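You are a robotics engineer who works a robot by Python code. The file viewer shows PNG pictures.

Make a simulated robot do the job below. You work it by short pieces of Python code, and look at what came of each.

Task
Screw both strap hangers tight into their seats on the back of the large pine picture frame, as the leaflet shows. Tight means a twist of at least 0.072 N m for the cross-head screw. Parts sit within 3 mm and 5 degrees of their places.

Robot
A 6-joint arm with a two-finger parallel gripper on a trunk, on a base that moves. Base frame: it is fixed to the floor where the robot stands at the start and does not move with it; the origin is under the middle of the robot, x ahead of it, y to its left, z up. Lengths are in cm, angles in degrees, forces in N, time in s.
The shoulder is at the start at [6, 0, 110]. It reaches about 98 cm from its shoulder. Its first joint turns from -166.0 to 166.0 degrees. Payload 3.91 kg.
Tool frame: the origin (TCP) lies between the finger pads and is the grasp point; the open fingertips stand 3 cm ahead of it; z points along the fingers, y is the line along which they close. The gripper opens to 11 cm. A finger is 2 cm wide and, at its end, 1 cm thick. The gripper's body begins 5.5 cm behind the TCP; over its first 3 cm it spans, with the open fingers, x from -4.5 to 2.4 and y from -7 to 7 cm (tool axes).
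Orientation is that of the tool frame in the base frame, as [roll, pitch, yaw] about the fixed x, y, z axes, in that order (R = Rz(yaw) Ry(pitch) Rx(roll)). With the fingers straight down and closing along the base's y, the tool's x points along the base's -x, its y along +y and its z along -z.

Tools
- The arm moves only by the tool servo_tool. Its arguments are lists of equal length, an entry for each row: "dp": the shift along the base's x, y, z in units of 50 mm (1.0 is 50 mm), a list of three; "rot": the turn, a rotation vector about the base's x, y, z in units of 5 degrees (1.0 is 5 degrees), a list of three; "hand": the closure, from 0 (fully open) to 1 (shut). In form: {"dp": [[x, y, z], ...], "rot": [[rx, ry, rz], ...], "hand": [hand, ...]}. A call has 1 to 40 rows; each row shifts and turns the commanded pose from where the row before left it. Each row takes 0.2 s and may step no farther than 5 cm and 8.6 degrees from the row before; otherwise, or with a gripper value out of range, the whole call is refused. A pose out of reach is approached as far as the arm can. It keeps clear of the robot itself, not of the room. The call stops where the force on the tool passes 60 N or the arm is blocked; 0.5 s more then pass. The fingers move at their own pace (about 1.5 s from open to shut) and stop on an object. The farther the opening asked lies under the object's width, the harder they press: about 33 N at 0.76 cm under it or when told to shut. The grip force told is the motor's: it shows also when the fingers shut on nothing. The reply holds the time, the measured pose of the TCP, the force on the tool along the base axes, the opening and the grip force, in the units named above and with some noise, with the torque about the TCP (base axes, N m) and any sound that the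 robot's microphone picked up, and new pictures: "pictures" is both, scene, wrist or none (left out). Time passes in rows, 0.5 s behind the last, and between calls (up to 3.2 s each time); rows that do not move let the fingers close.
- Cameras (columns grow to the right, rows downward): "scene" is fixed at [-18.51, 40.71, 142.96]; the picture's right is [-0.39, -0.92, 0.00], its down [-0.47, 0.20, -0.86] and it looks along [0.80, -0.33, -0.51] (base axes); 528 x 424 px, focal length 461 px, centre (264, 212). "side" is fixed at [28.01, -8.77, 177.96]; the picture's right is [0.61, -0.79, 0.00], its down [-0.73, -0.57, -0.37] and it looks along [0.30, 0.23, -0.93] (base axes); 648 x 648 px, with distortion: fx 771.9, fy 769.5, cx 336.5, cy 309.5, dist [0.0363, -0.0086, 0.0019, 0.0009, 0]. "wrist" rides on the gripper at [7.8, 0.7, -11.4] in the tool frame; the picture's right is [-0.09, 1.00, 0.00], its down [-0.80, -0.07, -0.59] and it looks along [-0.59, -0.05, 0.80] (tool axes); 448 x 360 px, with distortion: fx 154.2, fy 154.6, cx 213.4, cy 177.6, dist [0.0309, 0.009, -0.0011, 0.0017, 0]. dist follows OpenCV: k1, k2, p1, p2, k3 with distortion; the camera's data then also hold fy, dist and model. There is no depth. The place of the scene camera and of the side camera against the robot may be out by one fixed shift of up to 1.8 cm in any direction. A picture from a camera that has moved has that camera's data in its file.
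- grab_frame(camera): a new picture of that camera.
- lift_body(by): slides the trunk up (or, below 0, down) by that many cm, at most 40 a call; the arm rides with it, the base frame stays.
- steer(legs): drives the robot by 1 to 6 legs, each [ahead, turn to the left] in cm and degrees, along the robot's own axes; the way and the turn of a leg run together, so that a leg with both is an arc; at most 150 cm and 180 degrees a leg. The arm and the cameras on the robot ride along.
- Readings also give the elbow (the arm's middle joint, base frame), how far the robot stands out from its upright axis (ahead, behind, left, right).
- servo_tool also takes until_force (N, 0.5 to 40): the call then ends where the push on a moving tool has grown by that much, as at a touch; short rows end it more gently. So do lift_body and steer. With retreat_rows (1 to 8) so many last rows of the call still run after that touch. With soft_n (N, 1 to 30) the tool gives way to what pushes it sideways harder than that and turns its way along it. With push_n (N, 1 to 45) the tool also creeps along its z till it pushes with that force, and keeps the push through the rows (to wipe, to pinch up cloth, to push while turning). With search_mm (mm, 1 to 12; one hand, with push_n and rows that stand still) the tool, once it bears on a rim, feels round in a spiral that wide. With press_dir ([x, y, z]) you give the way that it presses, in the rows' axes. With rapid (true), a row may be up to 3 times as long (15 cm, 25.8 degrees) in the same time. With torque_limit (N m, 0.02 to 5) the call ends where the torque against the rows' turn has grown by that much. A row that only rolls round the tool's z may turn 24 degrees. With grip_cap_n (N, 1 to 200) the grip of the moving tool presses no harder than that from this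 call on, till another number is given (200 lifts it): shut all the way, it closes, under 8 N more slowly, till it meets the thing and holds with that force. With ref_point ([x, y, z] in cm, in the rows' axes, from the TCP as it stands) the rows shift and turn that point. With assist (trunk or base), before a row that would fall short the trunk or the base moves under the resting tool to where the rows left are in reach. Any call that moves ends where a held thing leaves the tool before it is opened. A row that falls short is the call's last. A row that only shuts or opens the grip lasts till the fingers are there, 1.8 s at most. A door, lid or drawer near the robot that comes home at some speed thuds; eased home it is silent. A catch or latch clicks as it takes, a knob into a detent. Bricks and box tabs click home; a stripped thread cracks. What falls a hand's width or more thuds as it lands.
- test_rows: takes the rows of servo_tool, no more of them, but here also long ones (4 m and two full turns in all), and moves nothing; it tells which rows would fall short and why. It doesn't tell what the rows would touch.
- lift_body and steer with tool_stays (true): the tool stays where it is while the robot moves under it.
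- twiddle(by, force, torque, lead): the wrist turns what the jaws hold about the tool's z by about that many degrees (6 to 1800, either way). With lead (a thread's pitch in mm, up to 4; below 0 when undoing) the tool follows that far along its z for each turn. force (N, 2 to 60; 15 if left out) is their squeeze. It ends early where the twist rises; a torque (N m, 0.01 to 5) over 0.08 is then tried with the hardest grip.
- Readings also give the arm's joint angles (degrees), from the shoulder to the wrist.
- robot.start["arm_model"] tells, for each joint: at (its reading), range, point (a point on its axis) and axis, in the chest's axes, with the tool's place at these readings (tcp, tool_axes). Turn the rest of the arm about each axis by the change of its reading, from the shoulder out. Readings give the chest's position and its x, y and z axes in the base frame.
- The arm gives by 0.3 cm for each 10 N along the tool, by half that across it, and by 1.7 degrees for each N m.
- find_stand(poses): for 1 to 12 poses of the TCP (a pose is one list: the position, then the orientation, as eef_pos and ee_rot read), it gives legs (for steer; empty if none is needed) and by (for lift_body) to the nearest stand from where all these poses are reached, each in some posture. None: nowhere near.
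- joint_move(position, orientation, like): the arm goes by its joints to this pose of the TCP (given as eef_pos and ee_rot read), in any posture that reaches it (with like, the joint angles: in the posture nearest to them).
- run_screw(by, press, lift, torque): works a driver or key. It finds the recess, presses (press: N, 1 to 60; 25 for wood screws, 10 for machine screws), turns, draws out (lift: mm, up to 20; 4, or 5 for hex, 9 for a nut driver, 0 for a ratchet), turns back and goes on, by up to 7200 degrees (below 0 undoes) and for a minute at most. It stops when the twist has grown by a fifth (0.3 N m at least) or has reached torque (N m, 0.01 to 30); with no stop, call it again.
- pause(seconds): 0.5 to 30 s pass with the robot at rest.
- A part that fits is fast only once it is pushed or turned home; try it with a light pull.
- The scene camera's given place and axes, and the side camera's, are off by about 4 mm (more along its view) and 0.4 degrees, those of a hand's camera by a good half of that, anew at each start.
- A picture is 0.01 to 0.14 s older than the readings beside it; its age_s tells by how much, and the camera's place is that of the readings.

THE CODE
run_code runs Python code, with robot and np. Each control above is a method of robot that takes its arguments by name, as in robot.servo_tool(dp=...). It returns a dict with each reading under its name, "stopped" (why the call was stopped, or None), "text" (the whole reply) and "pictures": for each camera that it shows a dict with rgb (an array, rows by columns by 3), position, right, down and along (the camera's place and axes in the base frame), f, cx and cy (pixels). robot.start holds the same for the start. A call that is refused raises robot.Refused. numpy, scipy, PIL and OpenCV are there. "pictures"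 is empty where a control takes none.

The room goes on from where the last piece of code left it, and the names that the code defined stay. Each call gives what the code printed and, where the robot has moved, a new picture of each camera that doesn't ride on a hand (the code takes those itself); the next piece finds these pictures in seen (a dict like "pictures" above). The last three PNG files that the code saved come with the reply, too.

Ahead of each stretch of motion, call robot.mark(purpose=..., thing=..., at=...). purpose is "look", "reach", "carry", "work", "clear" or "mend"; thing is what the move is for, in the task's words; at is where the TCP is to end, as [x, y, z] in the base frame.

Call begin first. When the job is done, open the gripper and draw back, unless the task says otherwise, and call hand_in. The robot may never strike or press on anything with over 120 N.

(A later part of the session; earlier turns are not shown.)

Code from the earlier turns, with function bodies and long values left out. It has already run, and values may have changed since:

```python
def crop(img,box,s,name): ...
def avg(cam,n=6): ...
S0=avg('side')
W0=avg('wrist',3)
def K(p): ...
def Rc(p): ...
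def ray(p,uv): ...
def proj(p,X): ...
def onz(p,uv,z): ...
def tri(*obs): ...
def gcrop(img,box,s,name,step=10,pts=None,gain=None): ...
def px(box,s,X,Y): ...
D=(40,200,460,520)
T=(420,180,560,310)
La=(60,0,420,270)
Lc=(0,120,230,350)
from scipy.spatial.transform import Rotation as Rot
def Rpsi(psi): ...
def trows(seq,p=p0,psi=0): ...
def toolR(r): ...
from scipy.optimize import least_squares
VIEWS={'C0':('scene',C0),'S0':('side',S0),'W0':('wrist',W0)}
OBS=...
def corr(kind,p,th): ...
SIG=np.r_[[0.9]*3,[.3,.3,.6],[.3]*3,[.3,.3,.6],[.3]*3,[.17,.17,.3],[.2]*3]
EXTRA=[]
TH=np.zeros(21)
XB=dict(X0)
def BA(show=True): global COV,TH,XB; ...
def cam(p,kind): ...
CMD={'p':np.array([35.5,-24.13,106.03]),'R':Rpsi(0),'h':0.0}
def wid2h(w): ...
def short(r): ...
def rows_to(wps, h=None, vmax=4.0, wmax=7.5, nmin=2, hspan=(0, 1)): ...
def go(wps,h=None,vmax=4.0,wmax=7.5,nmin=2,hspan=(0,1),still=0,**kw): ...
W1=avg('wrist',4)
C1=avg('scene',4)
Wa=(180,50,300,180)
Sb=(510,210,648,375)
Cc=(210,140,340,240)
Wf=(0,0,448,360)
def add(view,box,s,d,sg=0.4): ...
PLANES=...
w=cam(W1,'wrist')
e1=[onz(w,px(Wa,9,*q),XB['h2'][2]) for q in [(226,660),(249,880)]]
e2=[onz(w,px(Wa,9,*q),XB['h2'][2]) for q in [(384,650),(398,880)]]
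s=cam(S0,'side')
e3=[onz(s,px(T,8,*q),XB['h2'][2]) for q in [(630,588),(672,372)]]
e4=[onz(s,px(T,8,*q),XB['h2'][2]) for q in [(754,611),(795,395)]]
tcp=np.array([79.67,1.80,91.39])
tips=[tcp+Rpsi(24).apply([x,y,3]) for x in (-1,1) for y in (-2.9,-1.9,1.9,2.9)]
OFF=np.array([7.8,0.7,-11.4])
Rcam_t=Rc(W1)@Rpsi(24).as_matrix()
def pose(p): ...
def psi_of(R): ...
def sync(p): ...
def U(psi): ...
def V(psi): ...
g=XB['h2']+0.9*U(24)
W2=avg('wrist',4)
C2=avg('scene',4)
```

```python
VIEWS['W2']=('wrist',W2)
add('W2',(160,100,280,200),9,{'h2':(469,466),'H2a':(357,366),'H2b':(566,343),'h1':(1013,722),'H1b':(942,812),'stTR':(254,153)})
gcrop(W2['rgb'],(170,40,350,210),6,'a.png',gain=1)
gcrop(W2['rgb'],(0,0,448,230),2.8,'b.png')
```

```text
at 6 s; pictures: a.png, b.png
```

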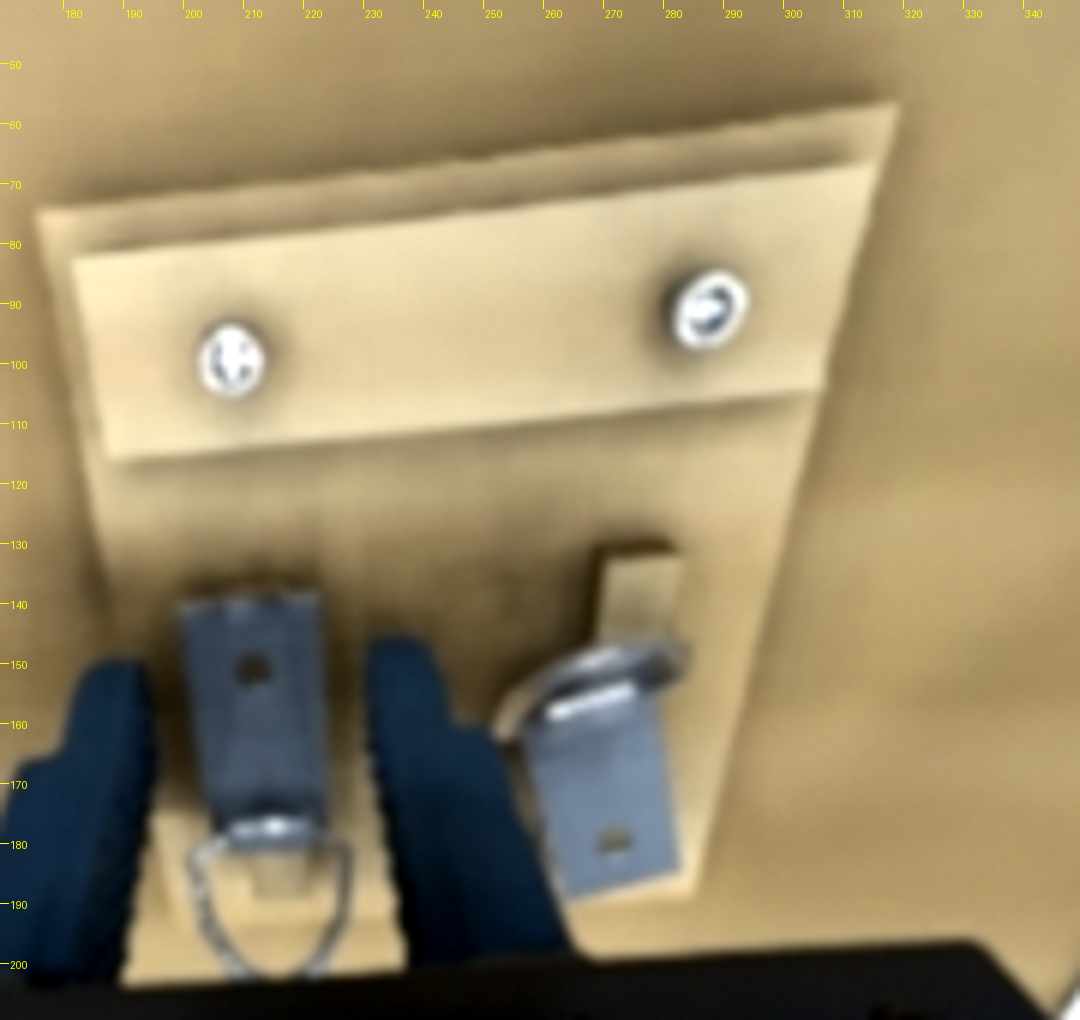

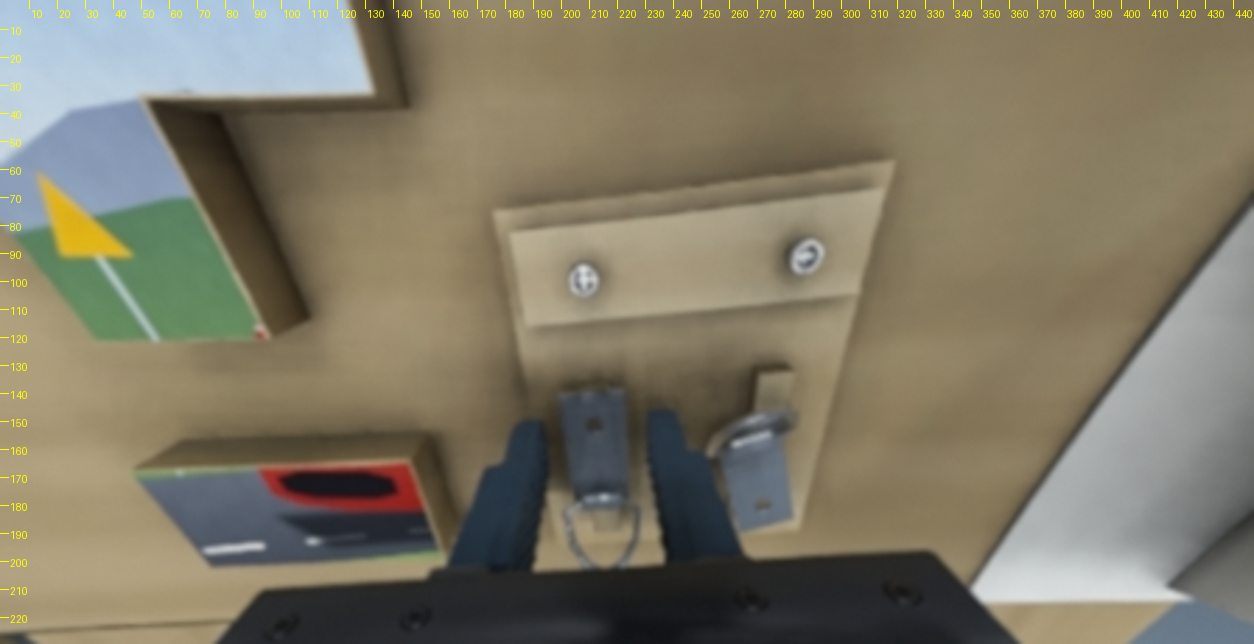

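```python
add('W2',(170,40,350,210),6,{'trBR':(36,210),'trBL':(901,101),'stBR':(73,260),'stBL':(879,162),'stTL':(825,387),'trTL':(693,896),'s2':(232,360),'s1':(710,310),'H1a':(682,873)})
add('W2',(0,0,448,230),2.8,{'pA':(375,94),'pB':(141,95),'pE':(97,339),'qB':(411,460),'qC':(133,467),'qD':(211,567)},0.6)
OBS=[o for o in OBS if not(o[0]=='W1' and o[1]=='qA')]
BA()
w=cam(W2,'wrist'); t,R=pose(W2)
for zt in (2.4,):
    tips=[t+R@np.array([x,y,zt]) for x in (-1,1) for y in (-2.8,-1.85,1.85,2.8)]
    pl=[XB[k] for k in ['h2','H2a','H2b','s1','s2','h1','H1a','H1b']]
    gcrop(C2['rgb'],(215,175,285,235),15,'b.png',pts=proj(cam(C2,'scene'),tips+pl))
    gcrop(W2['rgb'],(160,100,280,200),9,'a.png',pts=proj(w,tips+pl),gain=1)
```

```text
cost 43.93070435499094 n 331
th [-1.17 -0.43  0.61 -0.03 -0.06 -0.19  0.35  0.   -0.26 -0.    0.13 -0.18
  0.25  0.16  0.06 -0.1   0.02  0.07 -0.45 -0.1   0.04]
sd [0.4  0.34 0.43 0.26 0.27 0.42 0.13 0.14 0.13 0.27 0.27 0.38 0.18 0.17
 0.11 0.17 0.16 0.27 0.1  0.1  0.11]
H1a [80.08 10.52 82.47] [0.2  0.18 0.26]
H1b [81.44  8.86 82.47] [0.2  0.18 0.26]
H2a [78.03  0.   82.47] [0.2  0.18 0.26]
H2b [77.09  1.98 82.47] [0.2  0.17 0.26]
arrow [51.62 17.71 82.87] [0.2  0.16 0.29]
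fBL [29.71 26.28 83.3 ] [0.21 0.16 0.27]
fBR [41.73 -3.65 83.3 ] [0.21 0.17 0.27]
fTL [52.12 35.28 83.3 ] [0.19 0.16 0.27]
fTR [64.09  5.35 83.3 ] [0.2  0.17 0.27]
h1 [79.85  8.96 82.47] [0.2  0.17 0.26]
h2 [78.74  1.49 82.47] [0.2  0.18 0.26]
hL [43.62 29.52 83.17] [0.2  0.16 0.28]
hR [53.93  3.65 83.17] [0.2  0.17 0.28]
hang [33.26 33.82 83.79] [0.24 0.2  0.36]
iBL [35.51 23.83 83.3 ] [0.2  0.16 0.27]
iBR [44.21  2.15 83.3 ] [0.2  0.17 0.27]
iTL [49.69 29.53 83.3 ] [0.19 0.16 0.27]
iTR [58.39  7.84 83.3 ] [0.2  0.16 0.27]
lBR [65.07 16.04 80.94] [0.19 0.19 0.29]
mBL [27.17 27.42 80.78] [0.21 0.17 0.27]
mBR [40.66 -6.21 80.78] [0.21 0.18 0.27]
mTL [53.19 37.9  80.78] [0.19 0.17 0.27]
mTR [66.69  4.26 80.78] [0.19 0.17 0.27]
neck [41.89 36.94 82.04] [0.26 0.23 0.39]
pA [72.55 -5.83 82.75] [0.2  0.18 0.26]
pB [ 74.45 -10.55  82.75] [0.21 0.19 0.26]
pC [68.11 -7.62 82.75] [0.21 0.19 0.26]
pD [ 71.8  -16.84  82.75] [0.22 0.2  0.26]
pE [ 80.86 -13.16  82.75] [0.22 0.2  0.26]
qA [86.55 -2.56 82.75] [0.22 0.19 0.26]
qB [82.08 -4.38 82.75] [0.21 0.19 0.26]
qC [ 85.79 -13.51  82.75] [0.23 0.2  0.26]
qD [ 90.26 -11.76  82.75] [0.23 0.2  0.26]
ring2 [83.33  3.52 84.67] [0.33 0.21 0.45]
s1 [72.    5.34 82.62] [0.19 0.17 0.27]
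s2 [74.47 -0.25 82.62] [0.2  0.17 0.27]
stBL [70.07  6.58 82.04] [0.19 0.17 0.26]
stBR [74.16 -2.56 82.04] [0.2  0.18 0.26]
stTL [72.31  7.63 82.04] [0.19 0.17 0.26]
stTR [76.43 -1.55 82.04] [0.2  0.18 0.26]
sun [ 72.62 -13.57  82.75] [0.22 0.2  0.26]
tip [51.26 40.6  81.13] [0.25 0.22 0.39]
trBL [69.39  6.81 81.27] [0.19 0.17 0.26]
trBR [73.87 -3.24 81.27] [0.2  0.18 0.26]
trTL [81.26 12.09 81.27] [0.2  0.17 0.26]
trTR [85.77  2.03 81.27] [0.21 0.19 0.26]
[('C0', 'neck', array([1.8, 0.7])), ('C0', 'lBR', array([ 0.8, -1. ])), ('S0', 'neck', array([-0.4, -1.3])), ('W1', 'pE', array([1.4, 0.2])), ('W2', 'qC', array([-0.9,  1.6]))]
at 6 s; pictures: b.png, a.png
```

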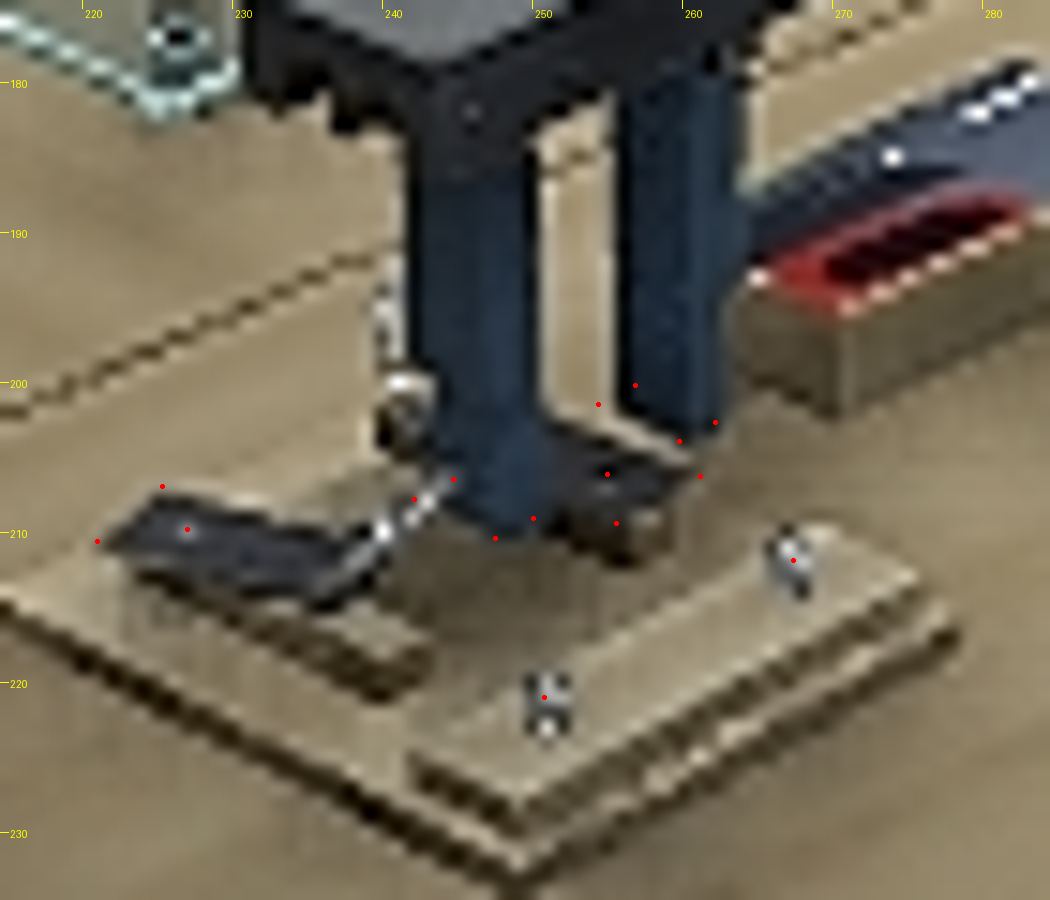

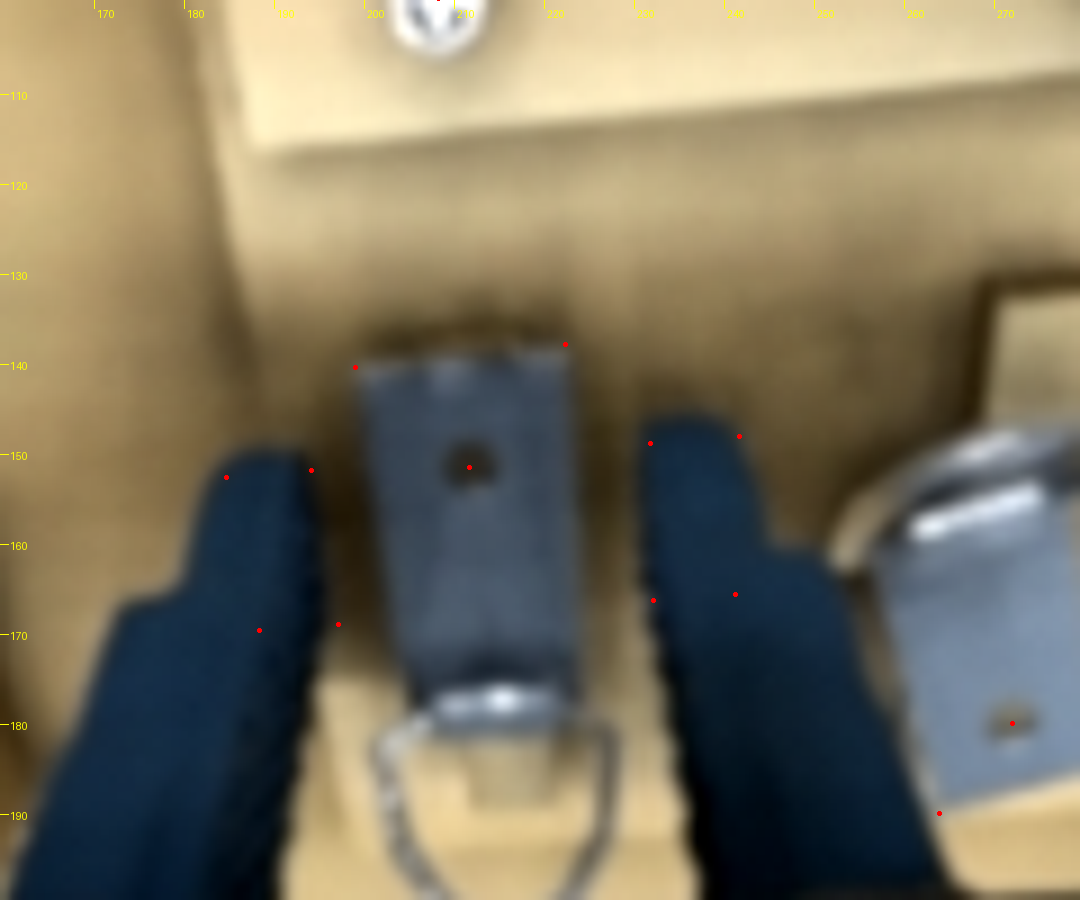

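```python
sync(W2)
g=CMD['p']+np.array([0,0,-0.4])-0.06*V(24)+0.1*U(24)
robot.mark(purpose='reach',thing='strap hanger',at=g.round(2).tolist())
rows,q,h=rows_to([(g,24)],nmin=2)
rows['dp']+=[[0,0,0]]; rows['rot']+=[[0,0,0]]; rows['hand']+=[1.0]
r=robot.servo_tool(**rows,grip_cap_n=18); short(r); CMD['p']=g; CMD['h']=1.0
W3=avg('wrist',4); C3=avg('scene',3); print(g,pose(W3)[0])
gcrop(W3['rgb'],(160,100,280,200),9,'a.png',gain=1)
gcrop(C3['rgb'],(215,175,285,235),15,'b.png')
```

```text
{'stopped': None, 'clock': 7.5, 'eef_pos': [79.5, 1.8, 84.56], 'ee_rot': [179.8, -0.2, -156.0], 'ft_force': [-0.2, -0.5, 0.4], 'ft_torque': [-0.03, -0.02, -0.02], 'grip_width': 2.12, 'grip_force': 16.0, 'joint angles': [-1.4, 71.6, 0.0, 46.3, 0.0, 62.3, -22.6]}
[79.61576316  1.95209332 84.46772651] [79.6858085   1.81484592 84.57004453]
at 8 s; pictures: scene, side, a.png, b.png
```

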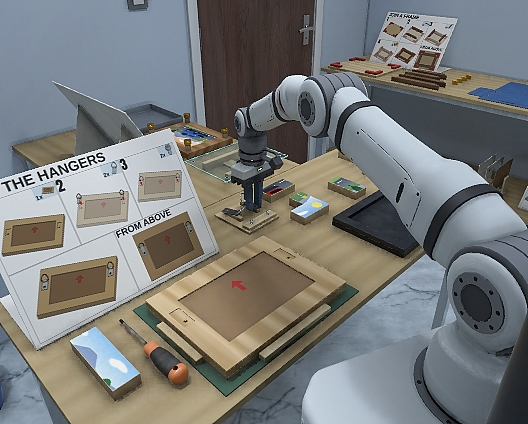

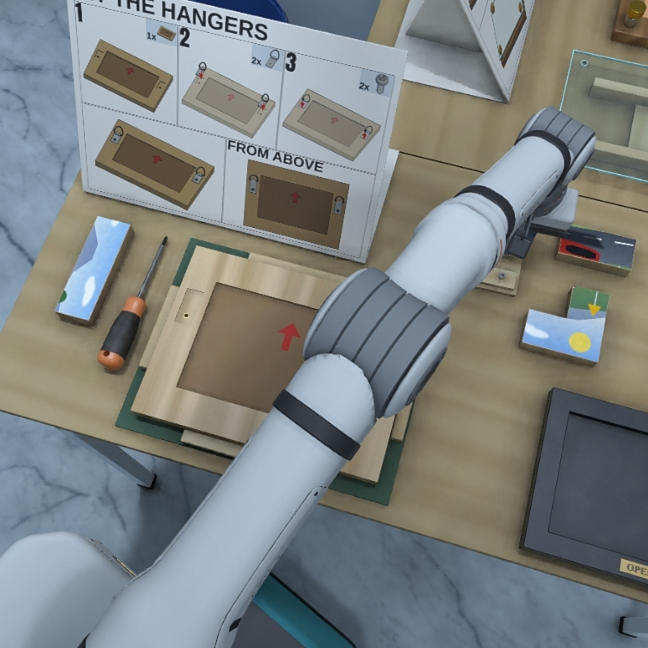

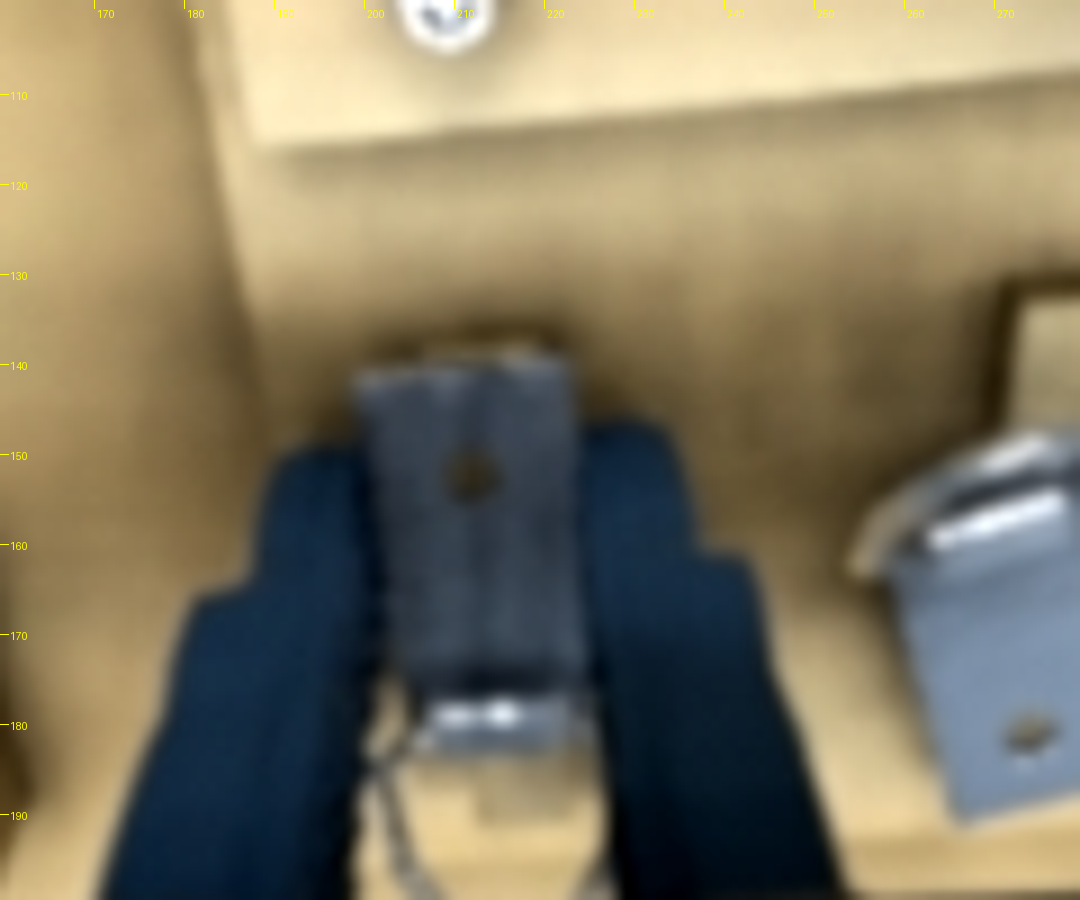

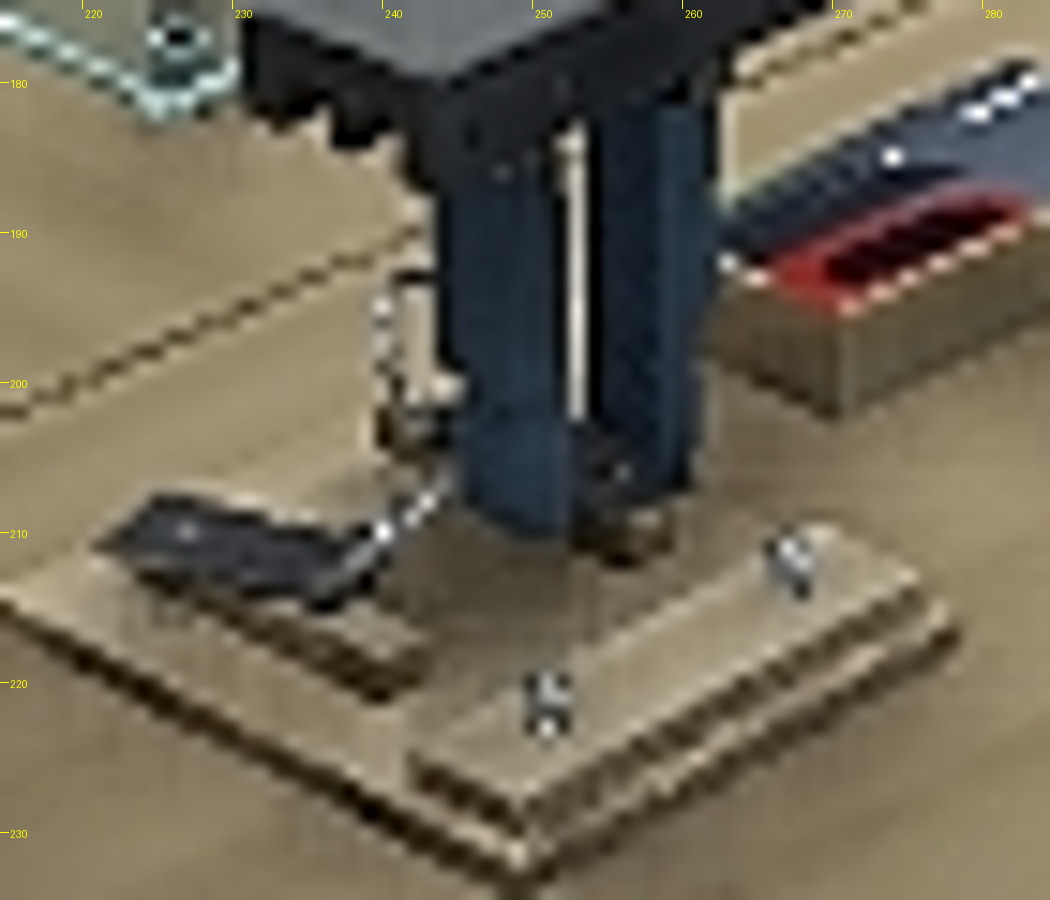

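```python
PSF=np.degrees(np.arctan2(*(XB['fTL']-XB['fBL']+XB['fTR']-XB['fBR'])[[1,0]])); d=XB['fTL']-XB['fTR']+XB['fBL']-XB['fBR']; print(PSF,np.degrees(np.arctan2(d[1],d[0]))-90)
PSF=21.85
tgt=XB['hR']+1.0*U(PSF); tgt[2]=89.7
robot.mark(purpose='carry',thing='strap hanger',at=[tgt[0].round(2),tgt[1].round(2),85.7])
r=go([(CMD['p']+[-0.2,0,3.0],24),(CMD['p']+[-5,0.4,5.6],23.6),(tgt,PSF)],vmax=3.0)
W4=avg('wrist',4); C4=avg('scene',3); S4=avg('side',2); print(tgt,pose(W4)[0])
gcrop(W4['rgb'],(160,100,280,200),9,'a.png',gain=1,pts=proj(cam(W4,'wrist'),[XB['hR']]))
gcrop(W4['rgb'],(0,0,448,230),2.8,'b.png',pts=proj(cam(W4,'wrist'),[XB[k] for k in ['fBR','fTR','iBR','iTR','mBR','mTR','arrow']]))
gcrop(C4['rgb'],(250,195,320,270),13,'c.png')
```

```text
21.907995033448213 21.838219520343145
{'stopped': None, 'clock': 10.3, 'eef_pos': [55.03, 3.87, 89.67], 'ee_rot': [179.8, 0.0, -158.1], 'ft_force': [0.2, -0.6, 0.1], 'ft_torque': [0.0, 0.01, 0.0], 'grip_width': 2.11, 'grip_force': 16.1, 'joint angles': [-4.5, 36.3, 0.0, 112.7, 0.3, 31.0, -17.7]}
[54.85424073  4.01847583 89.7       ] [54.90292287  4.0168691  89.71140434]
at 10 s; pictures: scene, side, a.png, b.png, c.png
```

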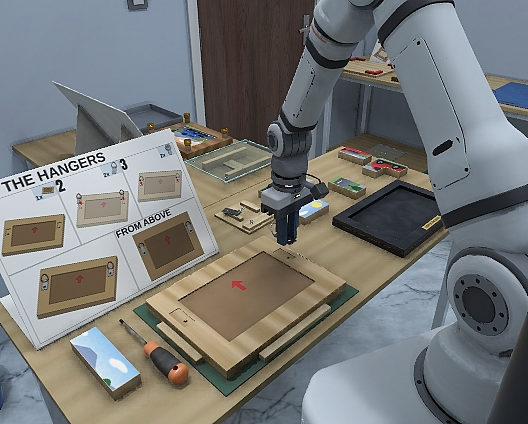

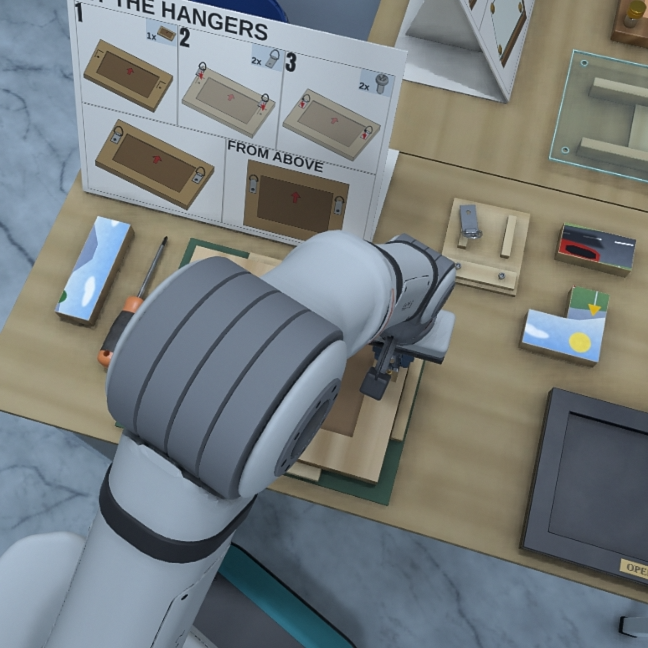

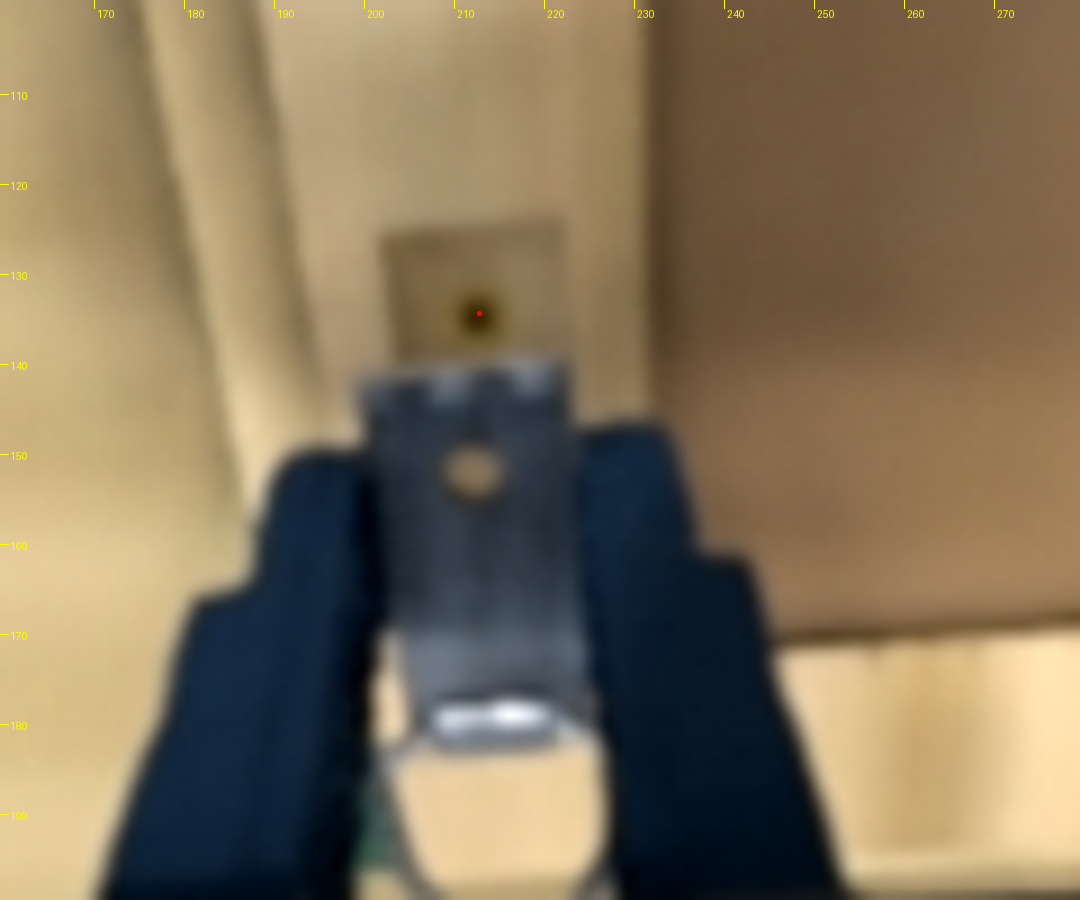

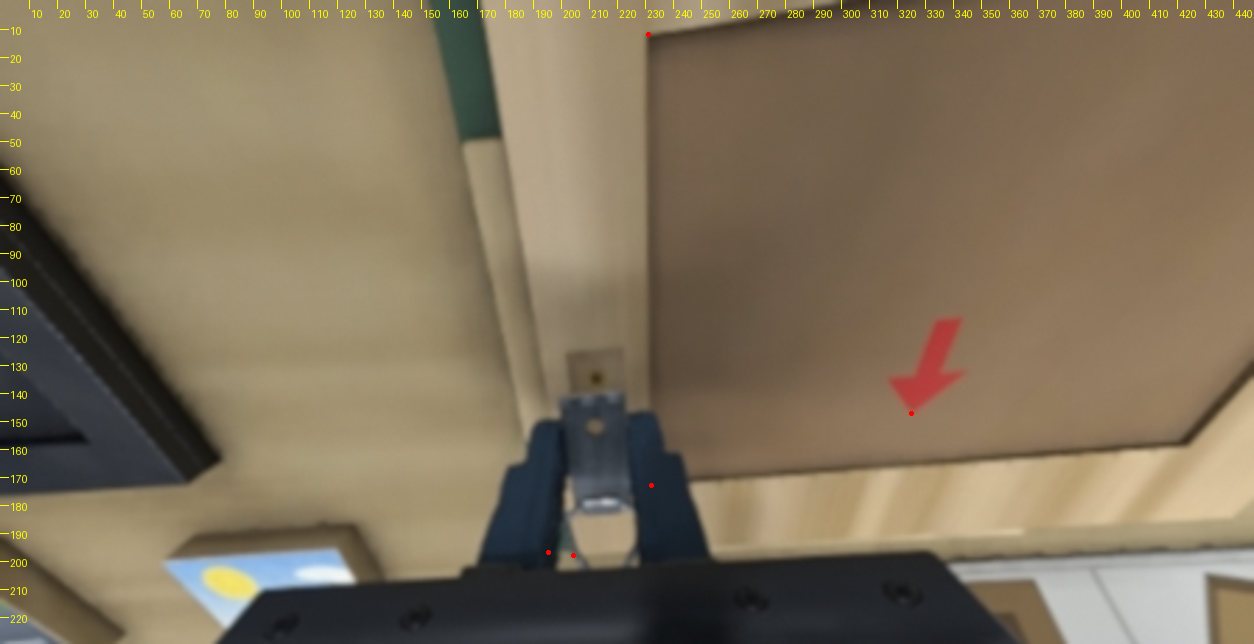

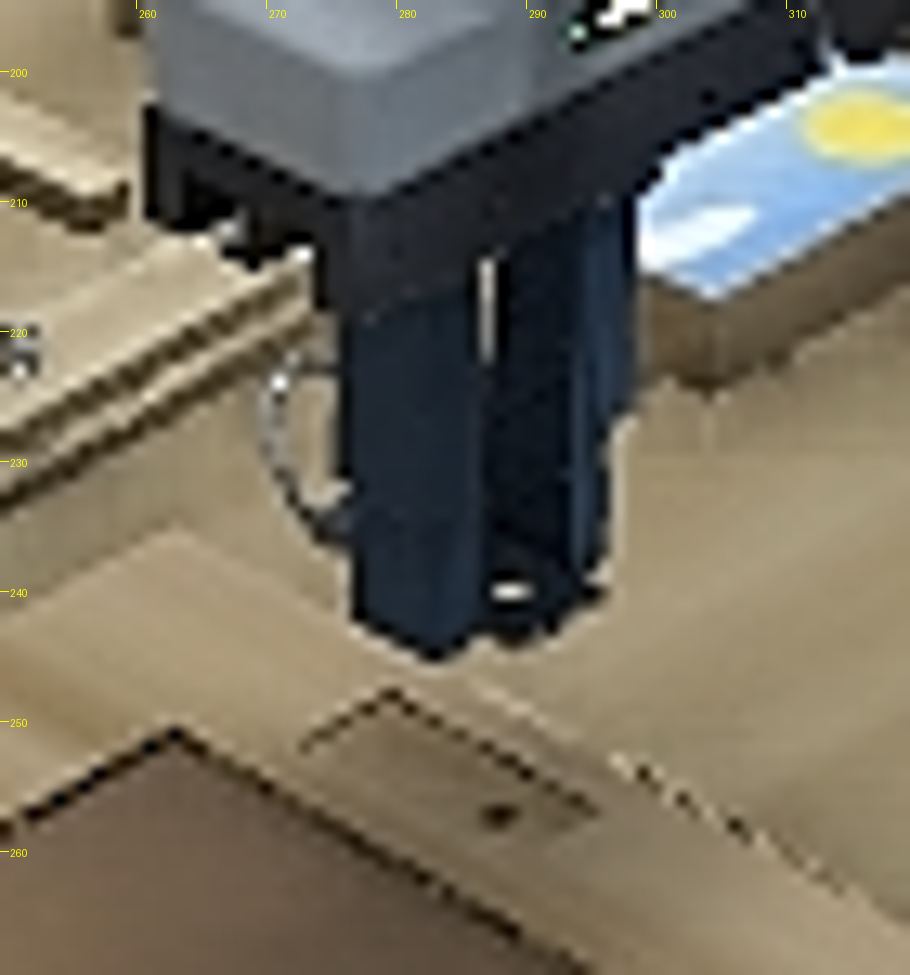

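```python
def BA(show=True,only=None):
    global TH,XB,COV,VP
    names=sorted({o[1] for o in OBS}); idx={n:i for i,n in enumerate(names)}
    byv={}
    for o in OBS: byv.setdefault(o[0],[]).append(o)
    wv=[v for v in byv if VIEWS[v][0]=='wrist']; nw=6*len(wv); n0=21+nw
    sv=np.tile([.05,.05,.05,.05,.05,.05],len(wv))
    def f(x,detail=False):
        th=x[:21]; X=x[n0:].reshape(-1,3); out=[th/SIG,x[21:n0]/sv]; det=[]
        for vn,l in byv.items():
            kind,p=VIEWS[vn]; t2=th.copy()
            if kind=='wrist': j=21+6*wv.index(vn); t2[15:21]+=x[j:j+6]
            q=corr(kind,p,t2)
            e=np.atleast_2d(proj(q,X[[idx[o[1]] for o in l]]))-np.array([o[2] for o in l])
            out.append((e/np.array([o[3] for o in l])[:,None]).ravel()); det+= [(vn,o[1],ee.round(1).tolist()) for o,ee in zip(l,e)]
        for pl in PLANES:
            z=X[[idx[n] for n in pl if n in idx],2]
            if len(z)>1: out.append((z-z.mean())/0.01)
        for g in EXTRA: out.append(np.atleast_1d(g({n:X[i] for n,i in idx.items()},th)))
        return det if detail else np.concatenate(out)
    for k in names:
        if k not in XB:
            l=[(cam(VIEWS[o[0]][1],VIEWS[o[0]][0]),o[2]) for o in OBS if o[1]==k]; XB[k]=tri(*l)[0]
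    x0=np.r_[TH,np.zeros(nw),np.array([XB[n] for n in names]).ravel()]
    s=least_squares(f,x0,loss='soft_l1',f_scale=2.)
    TH=s.x[:21]; XB.update({n:s.x[n0:].reshape(-1,3)[i] for n,i in idx.items()})
    VP={v:s.x[21+6*i:27+6*i] for i,v in enumerate(wv)}
    COV=np.linalg.inv(s.jac.T@s.jac); sd=np.sqrt(np.diag(COV))
    if show:
        print('cost',round(s.cost,1),'n',len(s.fun)); print('th',TH.round(2)); print('sd',sd[:21].round(2))
        for v in VP: print(v,VP[v].round(2))
        for n in (only or names): print(n,XB[n].round(2),sd[n0+3*idx[n]:n0+3+3*idx[n]].round(2))
        print([d for d in f(s.x,True) if np.abs(d[2]).max()>0.9])
def camv(v):
    t2=TH.copy(); t2[15:21]+=VP[v]; return corr('wrist',VIEWS[v][1],t2)
def blob(img,uv,rad=3.5,dark=True,it=4,ch=None):
    a=np.asarray(img,float); a=a.mean(2) if ch is None else a@np.array(ch)
    uv=np.array(uv,float); yy,xx=np.mgrid[:a.shape[0],:a.shape[1]]
    for i in range(it):
        d=np.hypot(xx-uv[0],yy-uv[1]); ring=(d>rad)&(d<rad+1.5); m=d<=rad+0.5
        Am=np.c_[np.ones(ring.sum()),xx[ring]-uv[0],yy[ring]-uv[1]]; c=np.linalg.lstsq(Am,a[ring],rcond=None)[0]
        wgt=(c[0]+c[1]*(xx[m]-uv[0])+c[2]*(yy[m]-uv[1])-a[m])*(1 if dark else -1); wgt=np.clip(wgt-0.2*wgt.max(),0,None)
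        uv=np.array([(wgt*xx[m]).sum(),(wgt*yy[m]).sum()])/wgt.sum()
    return uv
np.set_printoptions(suppress=True,linewidth=160)
VIEWS['W4']=('wrist',W4)
Zb=(160,100,280,200)
uh=blob(W4['rgb'],px(Zb,9,474,470),4,dark=False); ui=blob(W4['rgb'],px(Zb,9,478,316),4); print(uh,ui)
OBS.append(('W4','hR',tuple(ui),0.2))
add('W4',(0,0,448,230),2.8,{'iBR':(647,35),'arrow':(911,412),'iTL':(1187,444),'pD':(164,562),'pC':(338,549),'sun':(229,582)},0.6)
add('W4',Zb,9,{'sRa':(381,234),'sRb':(566,214)},0.5); add('S0',D,3,{'sRa':(1067,547),'sRb':(1015,533)},0.6)
PLANES[0]+=['sRa','sRb']
BA(only=['hR','hL','fTL','h1','h2','s1','s2','stBL','sRa','sRb','trBL'])
w=camv('W4'); t,R=pose(W4)
H=onz(w,uh,t[2]-2.13); I=onz(w,ui,XB['hR'][2]); print(H,I,(I-H)@U(PSF),(I-H)@V(PSF), 'hole in tool',R.T@(H-t))
ea=[onz(w,px(Zb,9,*q),t[2]-2.03) for q in [(358,378),(570,355)]]; print([((e-H)@U(PSF),(e-H)@V(PSF)) for e in ea],[((XB[k]-I)@U(PSF),(XB[k]-I)@V(PSF)) for k in ['sRa','sRb']])
```

```text
[212.30895417 151.81051348] [212.75535    134.75072953]
cost 38.1 n 379
th [-1.14 -0.47  0.43  0.01 -0.06 -0.02  0.22  0.02 -0.23 -0.05  0.12 -0.15  0.2   0.09  0.13 -0.08 -0.03 -0.02 -0.1   0.08  0.15]
sd [0.39 0.32 0.41 0.26 0.27 0.42 0.13 0.13 0.12 0.27 0.26 0.38 0.17 0.16 0.1  0.16 0.16 0.27 0.14 0.1  0.11]
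W0 [ 0.01 -0.02 -0.01 -0.01 -0.01  0.  ]
W1 [ 0.04 -0.05  0.04 -0.01 -0.01  0.  ]
W2 [-0.02  0.03 -0.01  0.01  0.01  0.02]
W4 [-0.04  0.02 -0.02  0.01  0.01 -0.01]
hR [54.05  3.59 83.23] [0.2  0.16 0.27]
hL [43.71 29.38 83.23] [0.2  0.17 0.27]
fTL [52.18 35.14 83.34] [0.2  0.18 0.26]
h1 [79.85  8.88 82.63] [0.2  0.18 0.27]
h2 [78.74  1.44 82.63] [0.2  0.18 0.27]
s1 [72.03  5.28 82.74] [0.2  0.17 0.27]
s2 [74.49 -0.29 82.74] [0.2  0.17 0.27]
stBL [70.12  6.51 82.14] [0.2  0.17 0.26]
sRa [53.33  2.05 83.34] [0.2  0.17 0.26]
sRb [52.43  4.2  83.34] [0.2  0.17 0.26]
trBL [69.44  6.74 81.37] [0.2  0.17 0.26]
[('C0', 'neck', [1.8, 0.7]), ('S0', 'neck', [-0.4, -1.3]), ('W2', 'qC', [-0.4, 1.3])]
[54.08969558  3.55624513 87.58140434] [54.05710547  3.58923088 83.22656356] -0.017972318441082907 0.04274542584736405 hole in tool [ 0.92767728 -0.13120592  2.12899341]
[(np.float64(-1.2025059003336072), np.float64(-1.104482141763774)), (np.float64(-1.2607114132597608), np.float64(1.0775164315472157))] [(np.float64(-1.2449033543042691), np.float64(-1.1614944688315947)), (np.float64(-1.2826301749614557), np.float64(1.1728285784668968))]
at 10 s; pictures: none, as the robot has not moved
```

```python
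CMD['p']=tgt.copy()
g=tgt+(-0.02)*U(PSF)+0.04*V(PSF); g[2]=86.6
robot.mark(purpose='carry',thing='strap hanger',at=[g[0].round(2),g[1].round(2),85.7])
rows,q,h=rows_to([(g,PSF)],vmax=1.0)
dp=[[d[0],d[1],0] for d in rows['dp']]
zs=[-0.5,-0.5,-0.5,-0.5,-0.45,-0.35,-0.25]+[-0.12]*13
n=len(zs); lat=(g-tgt)/5
dp=[[lat[0]/3*(i<3),lat[1]/3*(i<3),z/5] for i,z in enumerate(zs)]
r=robot.servo_tool(dp=dp,rot=[[0,0,0]]*n,hand=[1.0]*n,until_force=3); short(r); print(r['text'])
W5=avg('wrist',4); C5=avg('scene',3); print(pose(W5)[0])
gcrop(W5['rgb'],(170,115,260,200),11,'a.png',gain=1,pts=proj(cam(W5,'wrist'),[XB[k] for k in ['hR','sRa','sRb']]))
gcrop(C5['rgb'],(250,210,320,275),13,'c.png')
```

```text
{'stopped': "stopped in row 17: the force on the tool changed by as much as was asked; the commanded pose now lies on the row's line, as far along as the tool got", 'clock': 14.2, 'eef_pos': [54.81, 3.92, 85.97], 'ee_rot': [179.9, 0.0, -158.1], 'ft_force': [-0.2, -1.1, 1.9], 'ft_torque': [-0.02, 0.03, 0.01], 'grip_width': 2.11, 'grip_force': 16.4, 'joint angles': [-4.6, 40.9, 0.0, 112.6, 0.3, 26.5, -17.6]}
clock: 14.2
eef_pos: [54.81, 3.92, 85.97]
ee_rot: [179.9, 0.0, -158.1]
ft_force: [-0.2, -1.1, 1.9]
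ft_torque: [-0.02, 0.03, 0.01]
grip_width: 2.11
grip_force: 16.4
joint angles: [-4.6, 40.9, 0.0, 112.6, 0.3, 26.5, -17.6]
elbow: [34.96, 1.98, 137.72]
joints allow a turn about the tool's z of: [190.0, -150.0]
trunk travel left (down, up): [-52.5, 8.5]
robot x, y, heading: [-0.04, 0.24, 0.2]
stands out: [59.7, 26.0, 26.3, 26.3]
chest position: [0.02, 0.05, 110.1]
chest axes: [[1.0, 0.0001, -0.0001], [-0.0001, 1.0, 0.0], [0.0001, 0.0, 1.0]]
stopped in row 17: the force on the tool changed by as much as was asked; the commanded pose now lies on the row's line, as far along as the tool got
[54.86798765  3.966628   85.89265345]
at 14 s; pictures: scene, side, a.png, c.png
```

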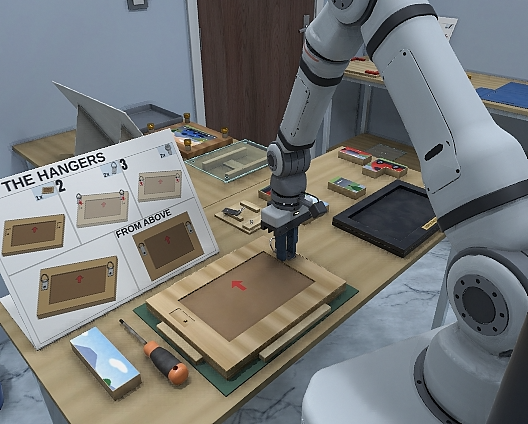

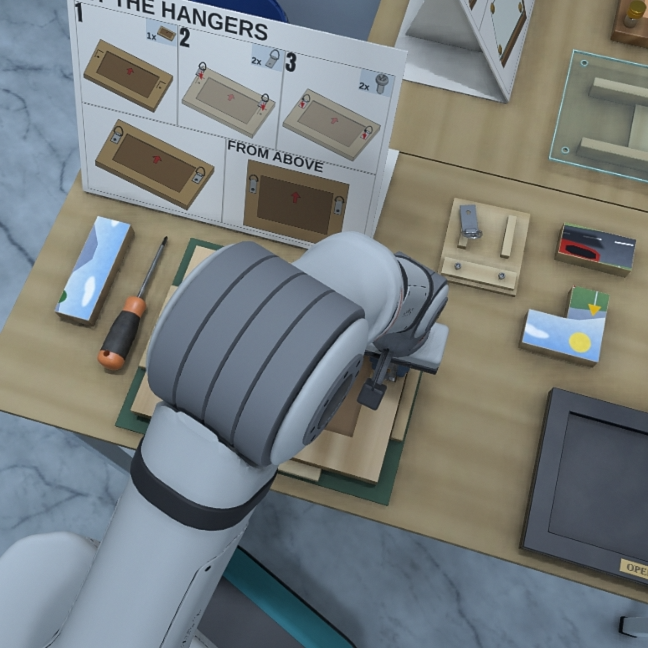

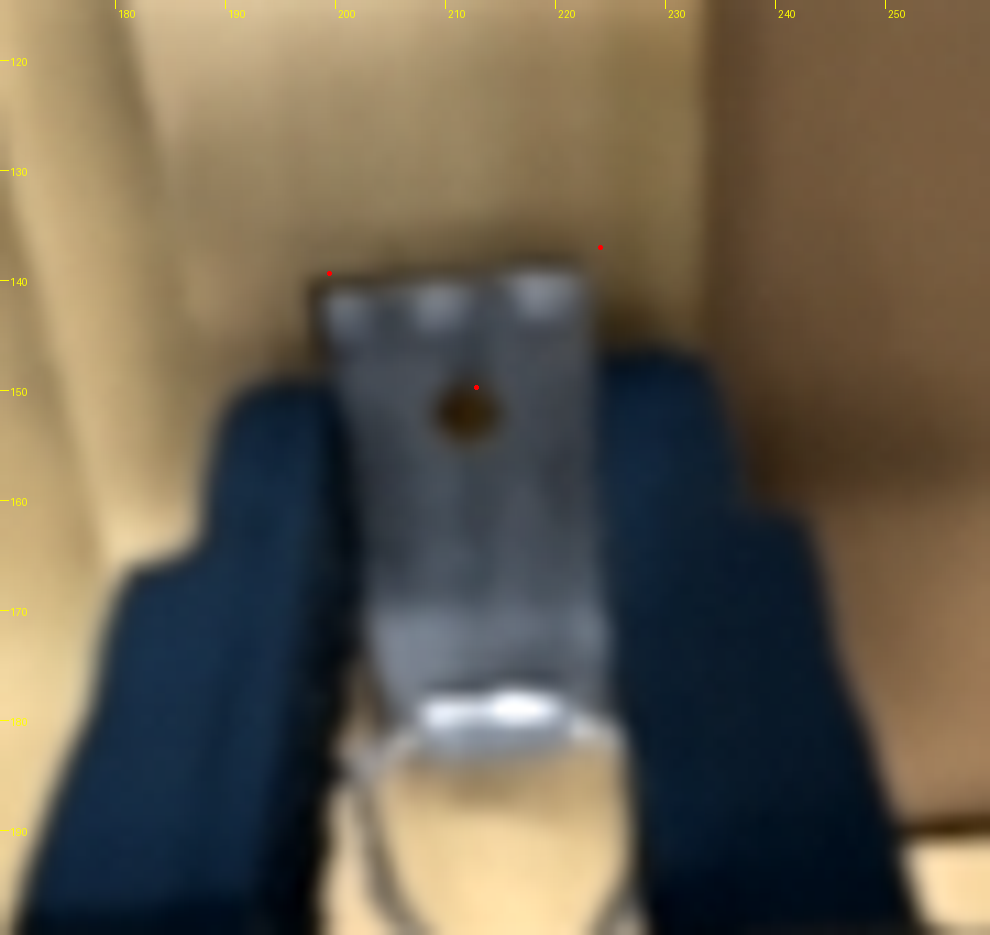

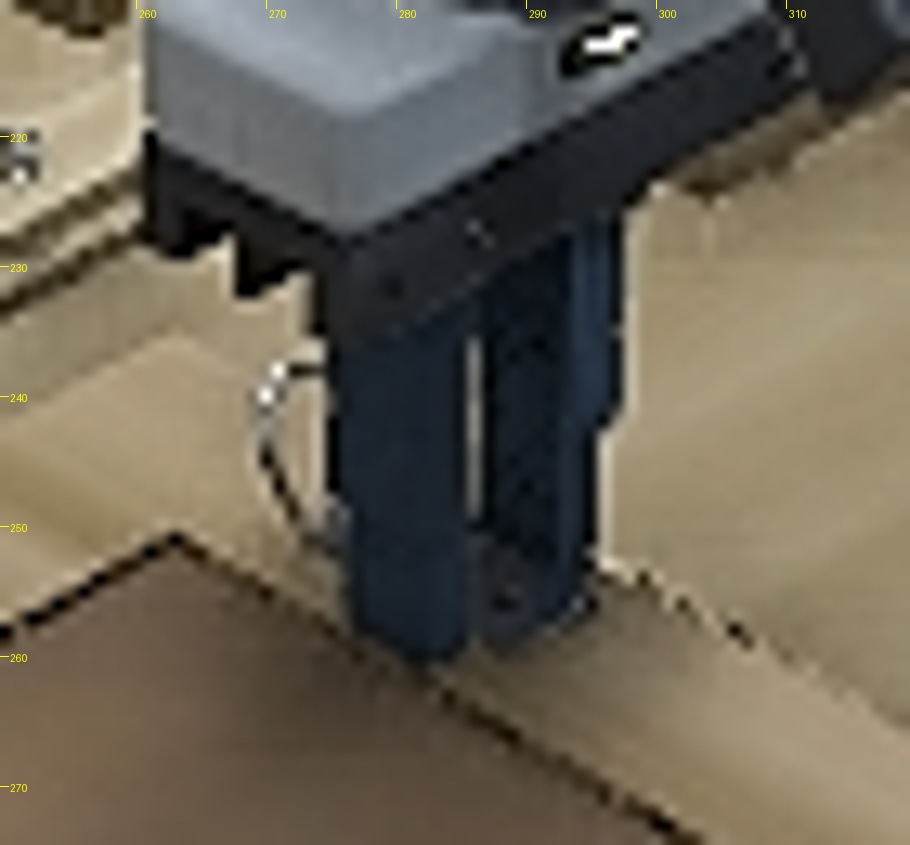

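```python
W5=avg('wrist',10)
gcrop(W5['rgb'],(194,133,230,160),28,'a.png',gain=1,step=5)
gcrop(W5['rgb'],(0,0,448,230),2.8,'b.png',pts=proj(cam(W5,'wrist'),[XB[k] for k in ['fBR','fTR','iBR','iTR','iTL','mBR','mTR','arrow']]))
a=W5['rgb']
print(a[134:146,205].round(0).tolist()); print(a[134:146,215].round(0).tolist()); print(a[146:158,212].round(0).tolist())
a=W4['rgb']; print(a[134:146,205].round(0).tolist());print(a[134:146,219].round(0).tolist())
```

```text
[[102.0, 92.0, 73.0], [97.0, 87.0, 69.0], [91.0, 81.0, 64.0], [85.0, 76.0, 60.0], [79.0, 70.0, 56.0], [70.0, 63.0, 51.0], [64.0, 60.0, 52.0], [68.0, 67.0, 64.0], [64.0, 66.0, 67.0], [58.0, 61.0, 64.0], [56.0, 60.0, 64.0], [57.0, 60.0, 65.0]]
[[92.0, 81.0, 64.0], [85.0, 75.0, 59.0], [80.0, 70.0, 55.0], [75.0, 67.0, 53.0], [69.0, 62.0, 51.0], [68.0, 64.0, 57.0], [71.0, 70.0, 68.0], [66.0, 68.0, 69.0], [63.0, 66.0, 70.0], [63.0, 66.0, 70.0], [62.0, 66.0, 70.0], [62.0, 65.0, 70.0]]
[[55.0, 59.0, 63.0], [54.0, 58.0, 62.0], [52.0, 54.0, 57.0], [51.0, 50.0, 50.0], [49.0, 45.0, 39.0], [49.0, 41.0, 30.0], [49.0, 40.0, 26.0], [50.0, 41.0, 29.0], [53.0, 48.0, 39.0], [59.0, 57.0, 54.0], [60.0, 61.0, 62.0], [57.0, 61.0, 65.0]]
[[95.0, 82.0, 62.0], [94.0, 82.0, 61.0], [93.0, 81.0, 60.0], [92.0, 80.0, 60.0], [90.0, 78.0, 59.0], [90.0, 80.0, 64.0], [94.0, 87.0, 74.0], [92.0, 88.0, 82.0], [71.0, 71.0, 71.0], [52.0, 56.0, 60.0], [48.0, 54.0, 61.0], [48.0, 54.0, 62.0]]
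[[112.0, 99.0, 78.0], [110.0, 97.0, 76.0], [108.0, 95.0, 75.0], [104.0, 93.0, 74.0], [103.0, 94.0, 78.0], [104.0, 98.0, 90.0], [102.0, 102.0, 100.0], [94.0, 97.0, 102.0], [84.0, 88.0, 96.0], [73.0, 79.0, 87.0], [58.0, 64.0, 72.0], [50.0, 56.0, 64.0]]
at 14 s; pictures: a.png, b.png
```

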